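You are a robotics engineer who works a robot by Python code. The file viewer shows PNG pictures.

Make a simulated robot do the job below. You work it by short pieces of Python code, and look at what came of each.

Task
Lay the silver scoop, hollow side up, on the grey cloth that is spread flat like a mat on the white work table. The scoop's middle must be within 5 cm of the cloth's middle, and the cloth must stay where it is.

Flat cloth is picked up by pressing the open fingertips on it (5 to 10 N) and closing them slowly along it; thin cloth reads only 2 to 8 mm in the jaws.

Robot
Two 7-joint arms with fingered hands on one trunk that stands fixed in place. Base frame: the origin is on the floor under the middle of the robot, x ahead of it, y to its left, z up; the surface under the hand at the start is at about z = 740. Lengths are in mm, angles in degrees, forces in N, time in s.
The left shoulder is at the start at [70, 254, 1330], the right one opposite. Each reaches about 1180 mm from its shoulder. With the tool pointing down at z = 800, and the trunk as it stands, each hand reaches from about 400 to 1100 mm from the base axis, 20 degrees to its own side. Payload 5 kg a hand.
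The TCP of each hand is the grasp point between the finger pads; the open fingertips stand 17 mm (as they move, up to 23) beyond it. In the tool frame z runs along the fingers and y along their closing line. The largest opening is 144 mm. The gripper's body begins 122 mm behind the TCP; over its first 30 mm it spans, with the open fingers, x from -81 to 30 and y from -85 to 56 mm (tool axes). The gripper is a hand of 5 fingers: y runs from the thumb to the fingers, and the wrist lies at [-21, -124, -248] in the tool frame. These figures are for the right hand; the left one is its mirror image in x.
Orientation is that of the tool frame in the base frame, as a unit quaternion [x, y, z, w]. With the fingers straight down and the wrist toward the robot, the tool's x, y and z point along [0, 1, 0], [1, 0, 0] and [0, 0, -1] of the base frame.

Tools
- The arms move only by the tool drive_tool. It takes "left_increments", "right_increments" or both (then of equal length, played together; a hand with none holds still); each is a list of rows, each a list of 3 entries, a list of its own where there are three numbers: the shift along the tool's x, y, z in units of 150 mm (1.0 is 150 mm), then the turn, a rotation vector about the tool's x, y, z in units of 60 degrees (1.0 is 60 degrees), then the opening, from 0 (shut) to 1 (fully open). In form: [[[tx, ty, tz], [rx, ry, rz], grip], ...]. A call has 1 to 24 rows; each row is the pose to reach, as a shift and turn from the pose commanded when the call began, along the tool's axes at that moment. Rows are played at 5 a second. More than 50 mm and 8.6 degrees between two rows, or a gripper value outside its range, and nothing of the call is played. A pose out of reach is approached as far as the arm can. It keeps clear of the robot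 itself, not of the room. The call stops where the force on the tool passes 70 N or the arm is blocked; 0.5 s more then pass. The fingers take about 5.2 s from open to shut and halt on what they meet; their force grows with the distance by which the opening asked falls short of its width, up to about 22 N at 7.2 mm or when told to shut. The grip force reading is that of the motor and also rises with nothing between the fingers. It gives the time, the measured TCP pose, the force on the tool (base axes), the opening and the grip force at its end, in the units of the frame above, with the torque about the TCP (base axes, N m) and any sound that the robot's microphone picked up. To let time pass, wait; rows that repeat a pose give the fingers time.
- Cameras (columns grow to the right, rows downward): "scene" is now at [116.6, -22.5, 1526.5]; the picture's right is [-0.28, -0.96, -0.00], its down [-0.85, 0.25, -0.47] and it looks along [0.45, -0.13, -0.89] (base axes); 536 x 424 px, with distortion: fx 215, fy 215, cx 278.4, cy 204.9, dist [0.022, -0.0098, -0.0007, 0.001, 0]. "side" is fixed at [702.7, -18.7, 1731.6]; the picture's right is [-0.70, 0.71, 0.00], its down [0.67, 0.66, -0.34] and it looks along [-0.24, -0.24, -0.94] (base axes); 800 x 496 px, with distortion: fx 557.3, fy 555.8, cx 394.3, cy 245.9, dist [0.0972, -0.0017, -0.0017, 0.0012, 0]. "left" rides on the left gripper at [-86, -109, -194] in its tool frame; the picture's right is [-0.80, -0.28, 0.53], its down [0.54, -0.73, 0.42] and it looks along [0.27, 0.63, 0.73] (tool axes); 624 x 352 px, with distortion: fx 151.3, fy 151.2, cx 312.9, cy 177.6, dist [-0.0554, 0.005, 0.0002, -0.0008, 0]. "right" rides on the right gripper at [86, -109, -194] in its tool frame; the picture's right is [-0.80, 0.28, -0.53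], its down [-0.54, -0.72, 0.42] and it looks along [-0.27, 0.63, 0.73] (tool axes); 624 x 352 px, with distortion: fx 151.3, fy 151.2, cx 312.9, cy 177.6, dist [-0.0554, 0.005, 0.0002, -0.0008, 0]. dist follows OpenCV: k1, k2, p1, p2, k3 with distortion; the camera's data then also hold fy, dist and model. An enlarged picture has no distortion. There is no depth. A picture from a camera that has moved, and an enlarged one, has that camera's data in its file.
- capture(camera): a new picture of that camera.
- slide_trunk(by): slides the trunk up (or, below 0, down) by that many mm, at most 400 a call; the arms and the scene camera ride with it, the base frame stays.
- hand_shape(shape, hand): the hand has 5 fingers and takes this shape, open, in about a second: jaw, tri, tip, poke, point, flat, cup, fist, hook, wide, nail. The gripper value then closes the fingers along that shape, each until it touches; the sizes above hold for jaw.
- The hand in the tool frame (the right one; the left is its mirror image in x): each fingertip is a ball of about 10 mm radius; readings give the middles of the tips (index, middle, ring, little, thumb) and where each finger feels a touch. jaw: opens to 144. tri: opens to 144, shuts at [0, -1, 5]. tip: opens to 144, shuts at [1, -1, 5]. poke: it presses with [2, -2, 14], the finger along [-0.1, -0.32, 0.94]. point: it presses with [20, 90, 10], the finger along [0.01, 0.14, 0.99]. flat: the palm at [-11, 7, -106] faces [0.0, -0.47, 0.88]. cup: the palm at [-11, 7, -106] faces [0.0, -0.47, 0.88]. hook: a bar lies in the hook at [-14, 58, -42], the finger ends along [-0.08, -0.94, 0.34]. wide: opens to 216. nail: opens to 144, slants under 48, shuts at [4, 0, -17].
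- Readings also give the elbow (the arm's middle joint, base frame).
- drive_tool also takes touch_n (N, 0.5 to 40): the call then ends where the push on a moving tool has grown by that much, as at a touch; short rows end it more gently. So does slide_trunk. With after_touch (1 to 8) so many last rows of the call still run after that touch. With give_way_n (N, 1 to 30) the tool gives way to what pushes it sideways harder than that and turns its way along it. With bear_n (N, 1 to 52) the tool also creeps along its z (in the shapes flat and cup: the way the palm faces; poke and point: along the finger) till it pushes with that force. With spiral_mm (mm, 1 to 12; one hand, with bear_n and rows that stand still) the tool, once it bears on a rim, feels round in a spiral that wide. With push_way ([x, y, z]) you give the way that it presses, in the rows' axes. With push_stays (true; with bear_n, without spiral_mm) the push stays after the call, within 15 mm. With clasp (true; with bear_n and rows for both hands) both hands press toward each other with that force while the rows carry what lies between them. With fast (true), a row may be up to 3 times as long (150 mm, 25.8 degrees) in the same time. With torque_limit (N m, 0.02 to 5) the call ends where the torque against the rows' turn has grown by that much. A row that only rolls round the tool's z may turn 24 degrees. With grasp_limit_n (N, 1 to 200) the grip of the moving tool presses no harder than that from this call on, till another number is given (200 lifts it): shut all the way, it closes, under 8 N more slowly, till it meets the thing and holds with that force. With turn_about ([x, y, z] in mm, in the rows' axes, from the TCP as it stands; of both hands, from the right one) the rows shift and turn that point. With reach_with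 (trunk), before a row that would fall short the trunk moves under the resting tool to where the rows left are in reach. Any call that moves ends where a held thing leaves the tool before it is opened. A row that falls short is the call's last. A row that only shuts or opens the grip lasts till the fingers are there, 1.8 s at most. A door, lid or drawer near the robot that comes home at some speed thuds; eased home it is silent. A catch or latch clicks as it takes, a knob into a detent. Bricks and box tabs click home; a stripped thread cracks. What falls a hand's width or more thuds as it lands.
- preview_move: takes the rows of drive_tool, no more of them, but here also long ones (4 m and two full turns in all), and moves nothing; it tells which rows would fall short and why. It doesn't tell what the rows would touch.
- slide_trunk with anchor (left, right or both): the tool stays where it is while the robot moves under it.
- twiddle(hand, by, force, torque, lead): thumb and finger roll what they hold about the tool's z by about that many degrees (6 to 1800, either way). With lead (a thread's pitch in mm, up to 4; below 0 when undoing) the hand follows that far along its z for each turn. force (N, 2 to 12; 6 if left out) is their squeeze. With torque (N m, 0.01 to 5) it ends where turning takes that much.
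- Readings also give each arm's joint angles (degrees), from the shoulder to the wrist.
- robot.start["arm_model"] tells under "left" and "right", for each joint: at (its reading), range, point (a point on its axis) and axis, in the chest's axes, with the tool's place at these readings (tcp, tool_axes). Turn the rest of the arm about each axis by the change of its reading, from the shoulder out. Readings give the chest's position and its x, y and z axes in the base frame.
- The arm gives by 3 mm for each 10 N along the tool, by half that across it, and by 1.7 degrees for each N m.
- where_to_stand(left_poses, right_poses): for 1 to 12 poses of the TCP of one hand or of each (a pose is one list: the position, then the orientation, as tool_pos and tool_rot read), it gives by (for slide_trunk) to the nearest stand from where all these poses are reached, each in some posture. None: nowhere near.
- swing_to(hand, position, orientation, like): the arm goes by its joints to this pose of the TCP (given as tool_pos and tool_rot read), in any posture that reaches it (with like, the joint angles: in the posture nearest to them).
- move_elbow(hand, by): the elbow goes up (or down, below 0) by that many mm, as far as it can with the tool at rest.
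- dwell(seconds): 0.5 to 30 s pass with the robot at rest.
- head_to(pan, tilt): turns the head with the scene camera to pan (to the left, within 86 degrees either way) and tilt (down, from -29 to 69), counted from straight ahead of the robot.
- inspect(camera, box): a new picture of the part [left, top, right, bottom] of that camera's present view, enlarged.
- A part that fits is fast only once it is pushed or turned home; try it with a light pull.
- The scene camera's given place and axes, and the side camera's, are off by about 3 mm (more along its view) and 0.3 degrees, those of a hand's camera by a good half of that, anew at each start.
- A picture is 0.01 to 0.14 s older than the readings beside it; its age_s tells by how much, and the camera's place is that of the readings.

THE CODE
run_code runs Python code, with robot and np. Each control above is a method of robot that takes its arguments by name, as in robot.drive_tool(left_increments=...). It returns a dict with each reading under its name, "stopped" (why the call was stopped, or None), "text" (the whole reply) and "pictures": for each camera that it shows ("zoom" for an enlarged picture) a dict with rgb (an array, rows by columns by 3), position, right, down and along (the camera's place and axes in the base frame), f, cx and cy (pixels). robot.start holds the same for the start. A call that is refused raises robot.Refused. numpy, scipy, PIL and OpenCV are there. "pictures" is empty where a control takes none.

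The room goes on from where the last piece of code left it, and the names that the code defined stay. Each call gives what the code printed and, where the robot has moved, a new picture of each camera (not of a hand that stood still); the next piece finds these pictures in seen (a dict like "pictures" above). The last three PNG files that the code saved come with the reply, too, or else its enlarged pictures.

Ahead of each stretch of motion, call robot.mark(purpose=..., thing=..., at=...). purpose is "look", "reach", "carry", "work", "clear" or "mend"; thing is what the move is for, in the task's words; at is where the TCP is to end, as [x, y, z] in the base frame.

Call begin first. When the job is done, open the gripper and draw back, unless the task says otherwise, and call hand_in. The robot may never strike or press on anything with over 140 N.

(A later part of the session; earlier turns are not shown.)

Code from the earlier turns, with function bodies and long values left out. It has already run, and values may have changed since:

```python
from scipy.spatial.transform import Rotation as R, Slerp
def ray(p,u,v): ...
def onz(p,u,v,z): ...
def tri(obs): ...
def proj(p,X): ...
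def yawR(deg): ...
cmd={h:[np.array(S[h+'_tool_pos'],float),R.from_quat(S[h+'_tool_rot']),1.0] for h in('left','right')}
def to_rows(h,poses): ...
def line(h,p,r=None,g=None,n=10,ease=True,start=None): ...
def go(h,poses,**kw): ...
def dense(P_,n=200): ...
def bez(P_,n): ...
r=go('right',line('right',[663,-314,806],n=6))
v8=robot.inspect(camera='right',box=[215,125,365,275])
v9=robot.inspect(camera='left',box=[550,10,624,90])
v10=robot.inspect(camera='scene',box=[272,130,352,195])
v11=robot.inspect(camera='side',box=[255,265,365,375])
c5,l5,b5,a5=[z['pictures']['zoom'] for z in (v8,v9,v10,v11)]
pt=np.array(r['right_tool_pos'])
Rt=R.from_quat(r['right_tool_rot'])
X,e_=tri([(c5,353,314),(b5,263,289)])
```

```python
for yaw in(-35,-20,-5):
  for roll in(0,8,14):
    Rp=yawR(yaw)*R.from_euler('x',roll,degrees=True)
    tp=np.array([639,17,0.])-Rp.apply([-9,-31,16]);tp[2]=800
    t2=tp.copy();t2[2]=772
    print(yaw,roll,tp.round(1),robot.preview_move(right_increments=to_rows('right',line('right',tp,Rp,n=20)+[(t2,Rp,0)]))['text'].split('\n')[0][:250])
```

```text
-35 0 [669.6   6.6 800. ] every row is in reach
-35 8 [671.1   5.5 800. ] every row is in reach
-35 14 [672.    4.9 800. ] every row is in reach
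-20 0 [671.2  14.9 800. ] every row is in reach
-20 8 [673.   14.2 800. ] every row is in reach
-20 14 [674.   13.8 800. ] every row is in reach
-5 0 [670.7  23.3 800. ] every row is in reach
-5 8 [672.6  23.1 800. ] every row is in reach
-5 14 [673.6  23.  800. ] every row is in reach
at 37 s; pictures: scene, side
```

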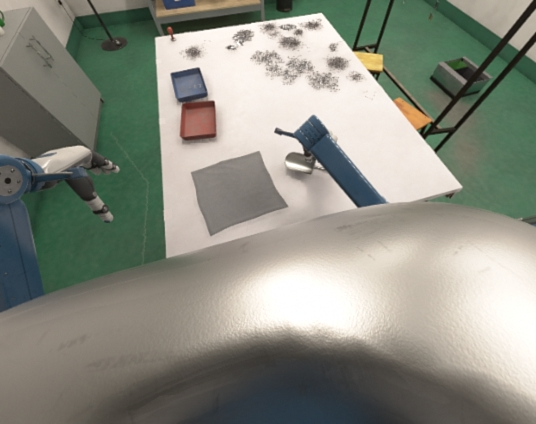

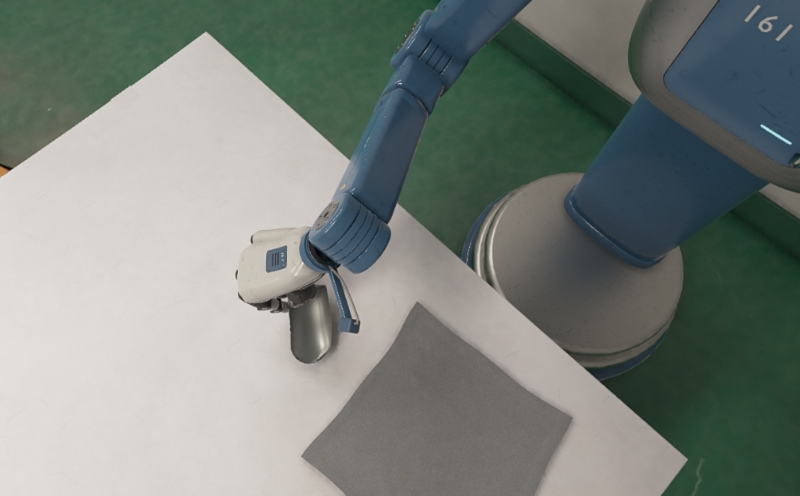

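```python
Rp=yawR(-20)*R.from_euler('x',12,degrees=True)
tp=np.array([639,17,0.])-Rp.apply([-9,-31,16]);tp[2]=796
N=22
poses=line('right',tp,Rp,n=N)
poses=[(p+np.array([0,0,14*np.sin(np.pi*(i+1)/N)]),q,g_) for i,(p,q,g_) in enumerate(poses)]
robot.mark(purpose='carry',thing='silver scoop',at=[float(tp[0]),float(tp[1]),774])
r=go('right',poses)
u1=robot.inspect(camera='right',box=[215,125,365,275])
u2=robot.inspect(camera='left',box=[410,85,550,195])
```

```text
time: 41.9
left_tool_pos: [558.5, 352.7, 999.9]
left_tool_rot: [0.707, 0.707, 0.0, 0.0]
left_wrist_force: [-0.7, 0.0, -0.2]
left_moment: [-0.01, 0.02, 0.06]
left_opening: 143.8
left_grip_force: 0.1
left_shape: jaw
left_fingertips: [[-8.9, 81.0, 6.0], [16.0, 82.7, 7.0], [39.3, 83.2, 0.3], [61.1, 80.6, -27.3], [-0.3, -83.0, 3.1]]
left_joint angles: [7.3, 34.4, 4.5, 138.5, 32.8, -103.5, 23.0]
left_elbow: [153.4, 520.0, 951.7]
right_tool_pos: [672.1, 14.7, 796.9]
right_tool_rot: [0.815, 0.571, -0.059, -0.086]
right_wrist_force: [0.8, 0.1, -1.2]
right_moment: [-0.05, 0.0, -0.01]
right_opening: 0.2
right_grip_force: 22.1
right_shape: jaw
right_fingertips: [[8.6, 5.7, 6.0], [-16.4, 9.1, 4.7], [-39.9, 3.6, 1.0], [-61.1, 5.1, -16.6], [-0.3, -10.6, 4.1]]
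right_touch: [[10.1, -1.8, 5.8], [-15.2, 1.2, 5.6], -, -, [0.2, -3.6, 4.7]]
right_joint angles: [31.6, 9.9, -48.6, 97.8, 6.9, -101.6, 66.8]
right_elbow: [334.5, -309.4, 946.9]
right joints allow a turn about the tool's z of: [20.0, -230.0]
trunk travel left (down, up): [-427.0, 513.0]
chest position: [6.5, 1.7, 1329.1]
chest axes: [[1.0, 0.0, -0.0044], [0.0, 1.0, -0.0016], [0.0044, 0.0016, 1.0]]
head pan, tilt: [-16.2, 62.0]
at 42 s; pictures: scene, right, side, 077_zoom.png, 078_zoom.png
```

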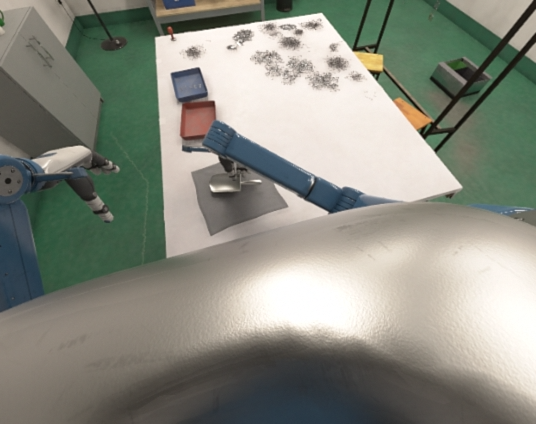

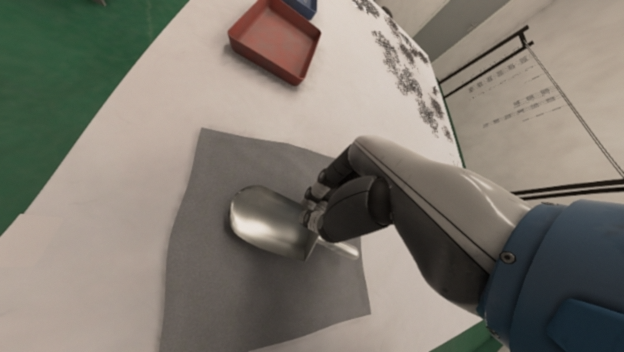

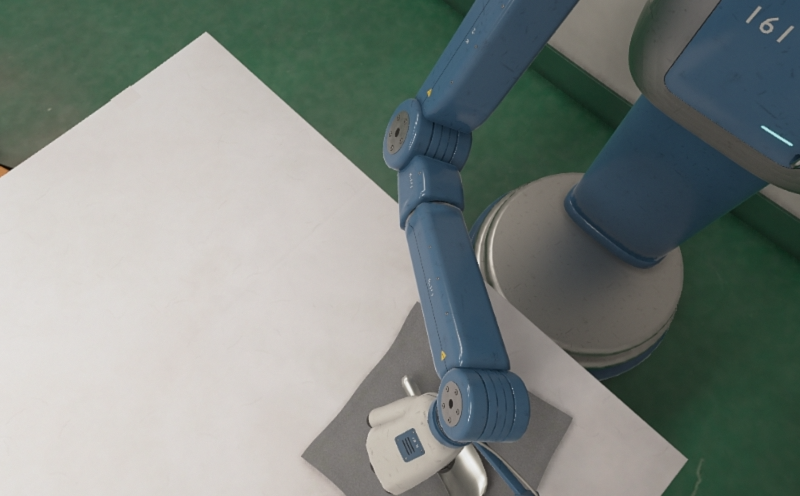

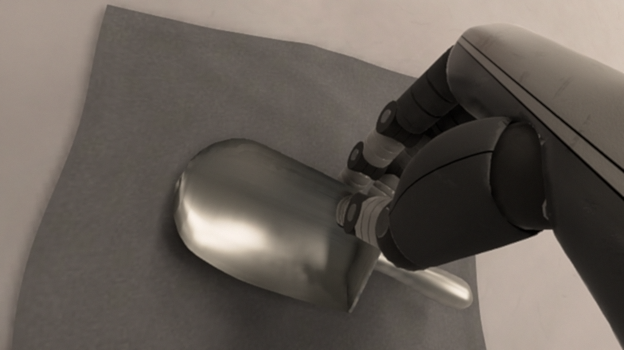

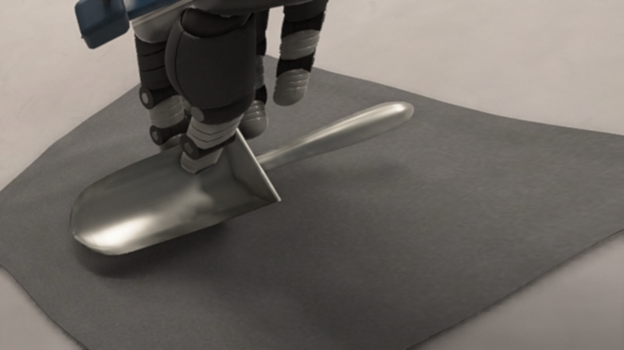

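```python
t2=tp.copy();t2[2]=772
r=go('right',line('right',t2,n=9),touch_n=2.5)
u3=robot.inspect(camera='left',box=[410,85,550,195])
u4=robot.inspect(camera='scene',box=[195,155,275,215])
```

```text
time: 44.4
left_tool_pos: [558.5, 352.7, 999.8]
left_tool_rot: [0.707, 0.707, 0.0, 0.0]
left_wrist_force: [0.9, 0.2, 1.4]
left_moment: [0.06, -0.02, -0.01]
left_opening: 143.8
left_grip_force: 0.0
left_shape: jaw
left_fingertips: [[-8.9, 81.0, 6.0], [16.0, 82.7, 7.0], [39.3, 83.2, 0.3], [61.1, 80.6, -27.3], [-0.3, -83.0, 3.1]]
left_joint angles: [7.3, 34.4, 4.5, 138.5, 32.8, -103.5, 23.0]
left_elbow: [153.4, 520.0, 951.7]
right_tool_pos: [671.7, 13.9, 775.9]
right_tool_rot: [0.815, 0.57, -0.06, -0.087]
right_wrist_force: [1.3, 0.0, 1.1]
right_moment: [-0.02, -0.01, 0.0]
right_opening: 0.2
right_grip_force: 22.3
right_shape: jaw
right_fingertips: [[10.3, 5.4, 6.0], [-16.4, 9.1, 4.7], [-39.9, 3.6, 1.0], [-61.1, 5.1, -16.6], [1.1, -11.3, 4.3]]
right_touch: [[8.7, -1.2, 4.8], [-16.3, 1.5, 4.4], -, -, [0.9, -2.5, 4.7]]
right_joint angles: [30.5, 9.9, -48.8, 96.3, 6.1, -99.3, 67.0]
right_elbow: [328.8, -309.1, 939.4]
right joints allow a turn about the tool's z of: [30.0, -230.0]
trunk travel left (down, up): [-427.0, 513.0]
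chest position: [6.4, 1.7, 1329.1]
chest axes: [[1.0, 0.0, -0.0044], [0.0, 1.0, -0.0016], [0.0044, 0.0016, 1.0]]
head pan, tilt: [-16.2, 62.0]
stopped in row 9 (right hand): the force on the tool changed by as much as was asked; the commanded pose now lies on the row's line, as far along as the tool got
at 44 s; pictures: scene, right, side, 081_zoom.png, 082_zoom.png
```

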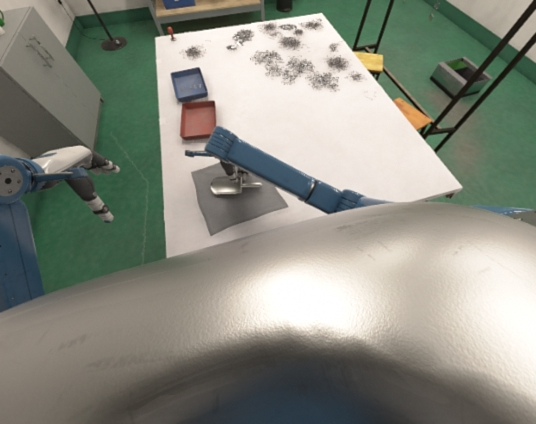

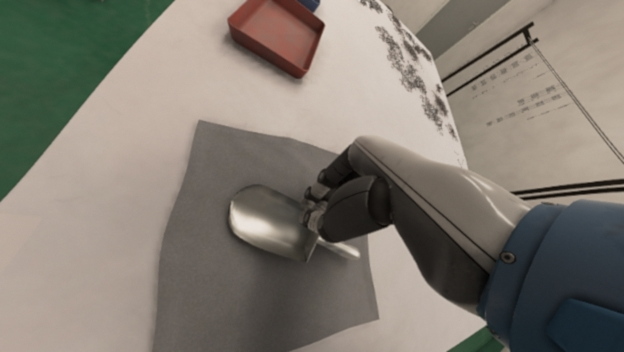

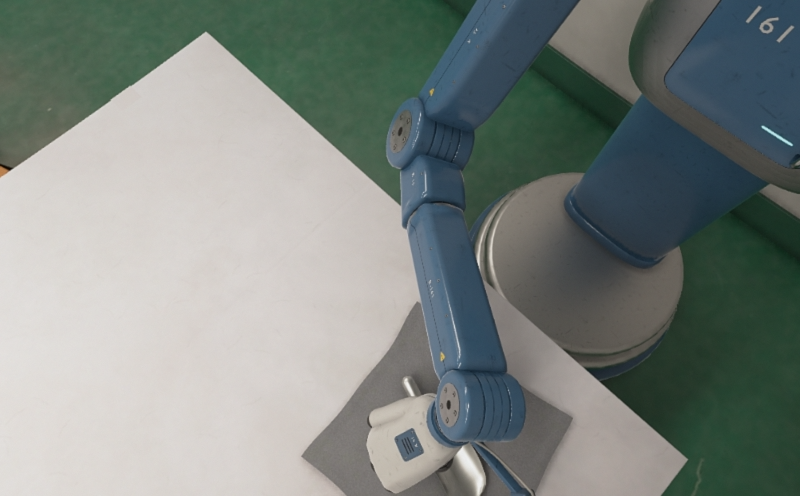

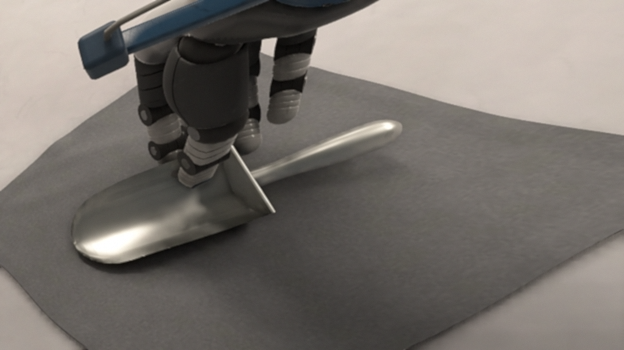

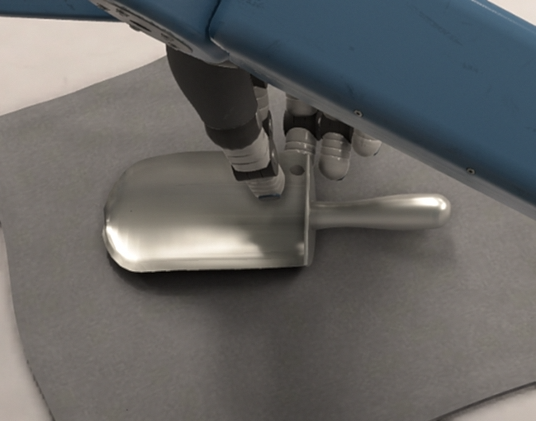

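```python
end=np.array([570,-330,940.])
robot.mark(purpose='clear',thing='silver scoop',at=end.tolist())
p,q,_=cmd['right']
N=20
pts=bez([p,p+[0,0,60],p+[0,0,110],p+[0,0,150],[620,-150,945],end],N)
sl=Slerp([0,1],R.concatenate([q,yawR(-10)]))
poses=[(p,q,0.2)]
for i,x in enumerate(pts):
    s=np.clip((i-5)/(N-6),0,1)
    poses.append((x,sl(s),0.2+0.5*s))
print(np.round([np.linalg.norm(poses[i+1][0]-poses[i][0]) for i in range(N)]),np.round(pts[:8]))
r=go('right',poses)
f1=robot.inspect(camera='side',box=[280,280,600,496])
f2=robot.inspect(camera='scene',box=[175,135,305,245])
f3=robot.inspect(camera='left',box=[410,85,550,195])
```

```text
[ 2.  5.  9. 12. 14. 16. 17. 18. 19. 23. 29. 35. 42. 45. 46. 43. 36. 27.
 17.  6.] [[672.  14. 778.]
 [672.  14. 783.]
 [672.  14. 792.]
 [672.  14. 804.]
 [672.  14. 818.]
 [671.  13. 833.]
 [671.  10. 850.]
 [669.   5. 867.]]
time: 50.6
left_tool_pos: [558.7, 350.4, 1001.9]
left_tool_rot: [0.707, 0.707, 0.0, -0.001]
left_wrist_force: [0.1, 0.4, -0.3]
left_moment: [0.0, 0.01, 0.01]
left_opening: 143.8
left_grip_force: 0.0
left_shape: jaw
left_fingertips: [[-8.9, 81.0, 6.0], [16.0, 82.7, 7.0], [39.3, 83.2, 0.3], [61.1, 80.6, -27.3], [-0.3, -83.0, 3.1]]
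left_joint angles: [7.3, 34.4, 4.5, 138.3, 32.8, -103.4, 22.9]
left_elbow: [153.9, 521.5, 953.0]
right_tool_pos: [570.3, -332.6, 937.7]
right_tool_rot: [0.767, 0.642, 0.0, 0.0]
right_wrist_force: [0.5, 0.4, -0.2]
right_moment: [0.0, 0.0, -0.02]
right_opening: 101.5
right_grip_force: 0.1
right_shape: jaw
right_fingertips: [[8.9, 59.5, 5.8], [-14.0, 60.2, 6.2], [-39.0, 60.9, -0.4], [-60.0, 62.5, -19.1], [-1.6, -61.9, 4.2]]
right_joint angles: [15.4, 60.6, -27.4, 136.1, 30.3, -85.9, 61.0]
right_elbow: [164.7, -655.7, 1102.7]
right joints allow a turn about the tool's z of: [40.0, -240.0]
trunk travel left (down, up): [-427.0, 513.0]
chest position: [4.7, -0.4, 1328.9]
chest axes: [[1.0, -0.0001, -0.0035], [0.0001, 1.0, 0.0003], [0.0035, -0.0003, 1.0]]
head pan, tilt: [-16.2, 62.0]
at 51 s; pictures: scene, right, side, 085_zoom.png, 086_zoom.png, 087_zoom.png
```

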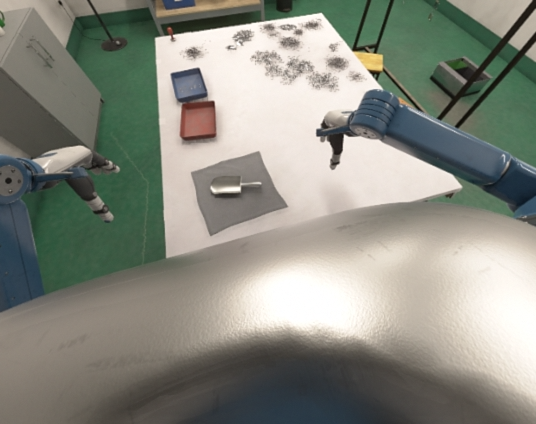

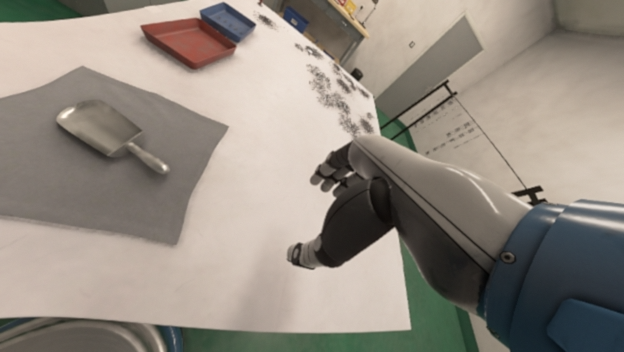

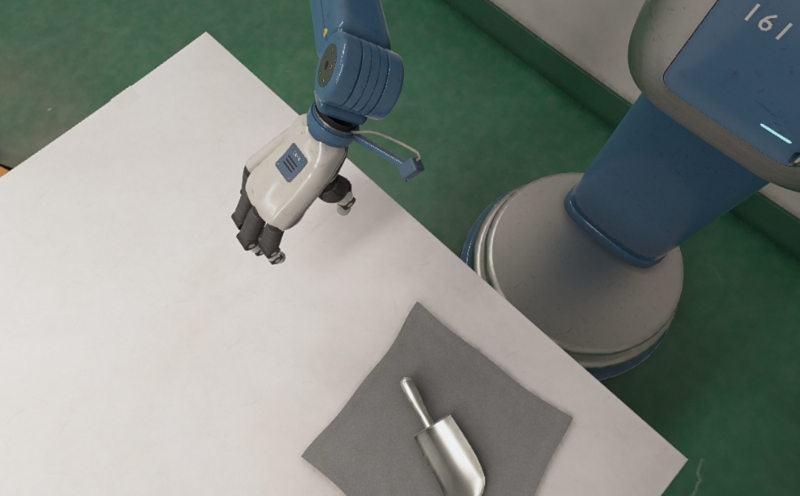

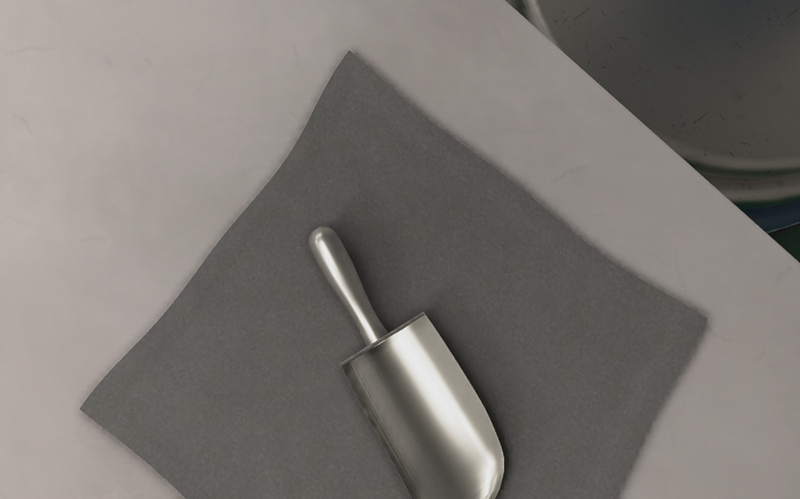

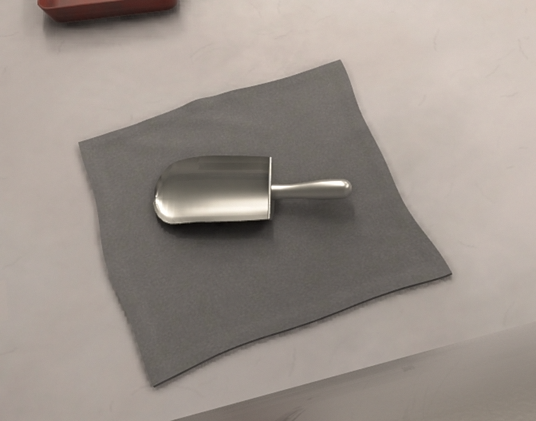

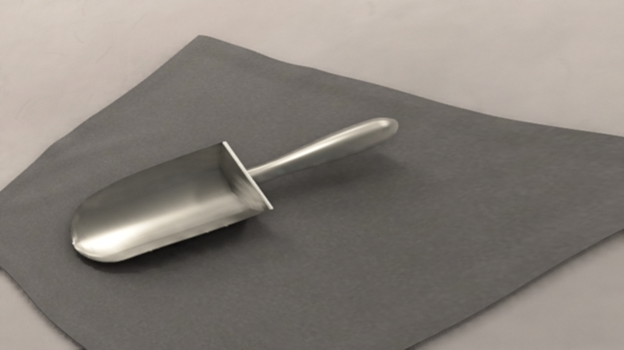

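```python
s_,c_,l_=[z['pictures']['zoom'] for z in (f1,f2,f3)]
he=tri([(s_,317,228),(c_,352,188),(l_,398,125)]);ti=tri([(c_,155,197),(l_,73,240)])
cor=np.array([onz(c_,*x,743) for x in[(79,142),(341,60),(451,273),(154,385)]])
m=(he[0]+ti[0])/2;print(he,ti,m,cor.round(0),cor.mean(0),np.linalg.norm((m-cor.mean(0))[:2]))
print(tri([(s_,341,365),(c_,271,157),(l_,224,142)]),tri([(s_,425,313),(c_,270,218),(l_,272,208)]))
```

```text
(array([612.1, -88.5, 770.6]), [3.1, 2.8, 0.6]) (array([678.4, 120.1, 747.8]), [2.2, 2.2]) [645.25  15.8  759.2 ] [[ 780.  196.  743.]
 [ 816. -127.  743.]
 [ 495. -169.  743.]
 [ 458.  153.  743.]] [637.09469993  13.29935949 743.        ] 8.530071637638255
(array([668.7, -11.7, 782.3]), [3.0, 3.2, 1.1]) (array([601.8,   6.1, 767.9]), [3.8, 4.0, 1.7])
at 51 s; pictures: none, as the robot has not moved
```

Request:
hand_in()

```text
Handed in.
```

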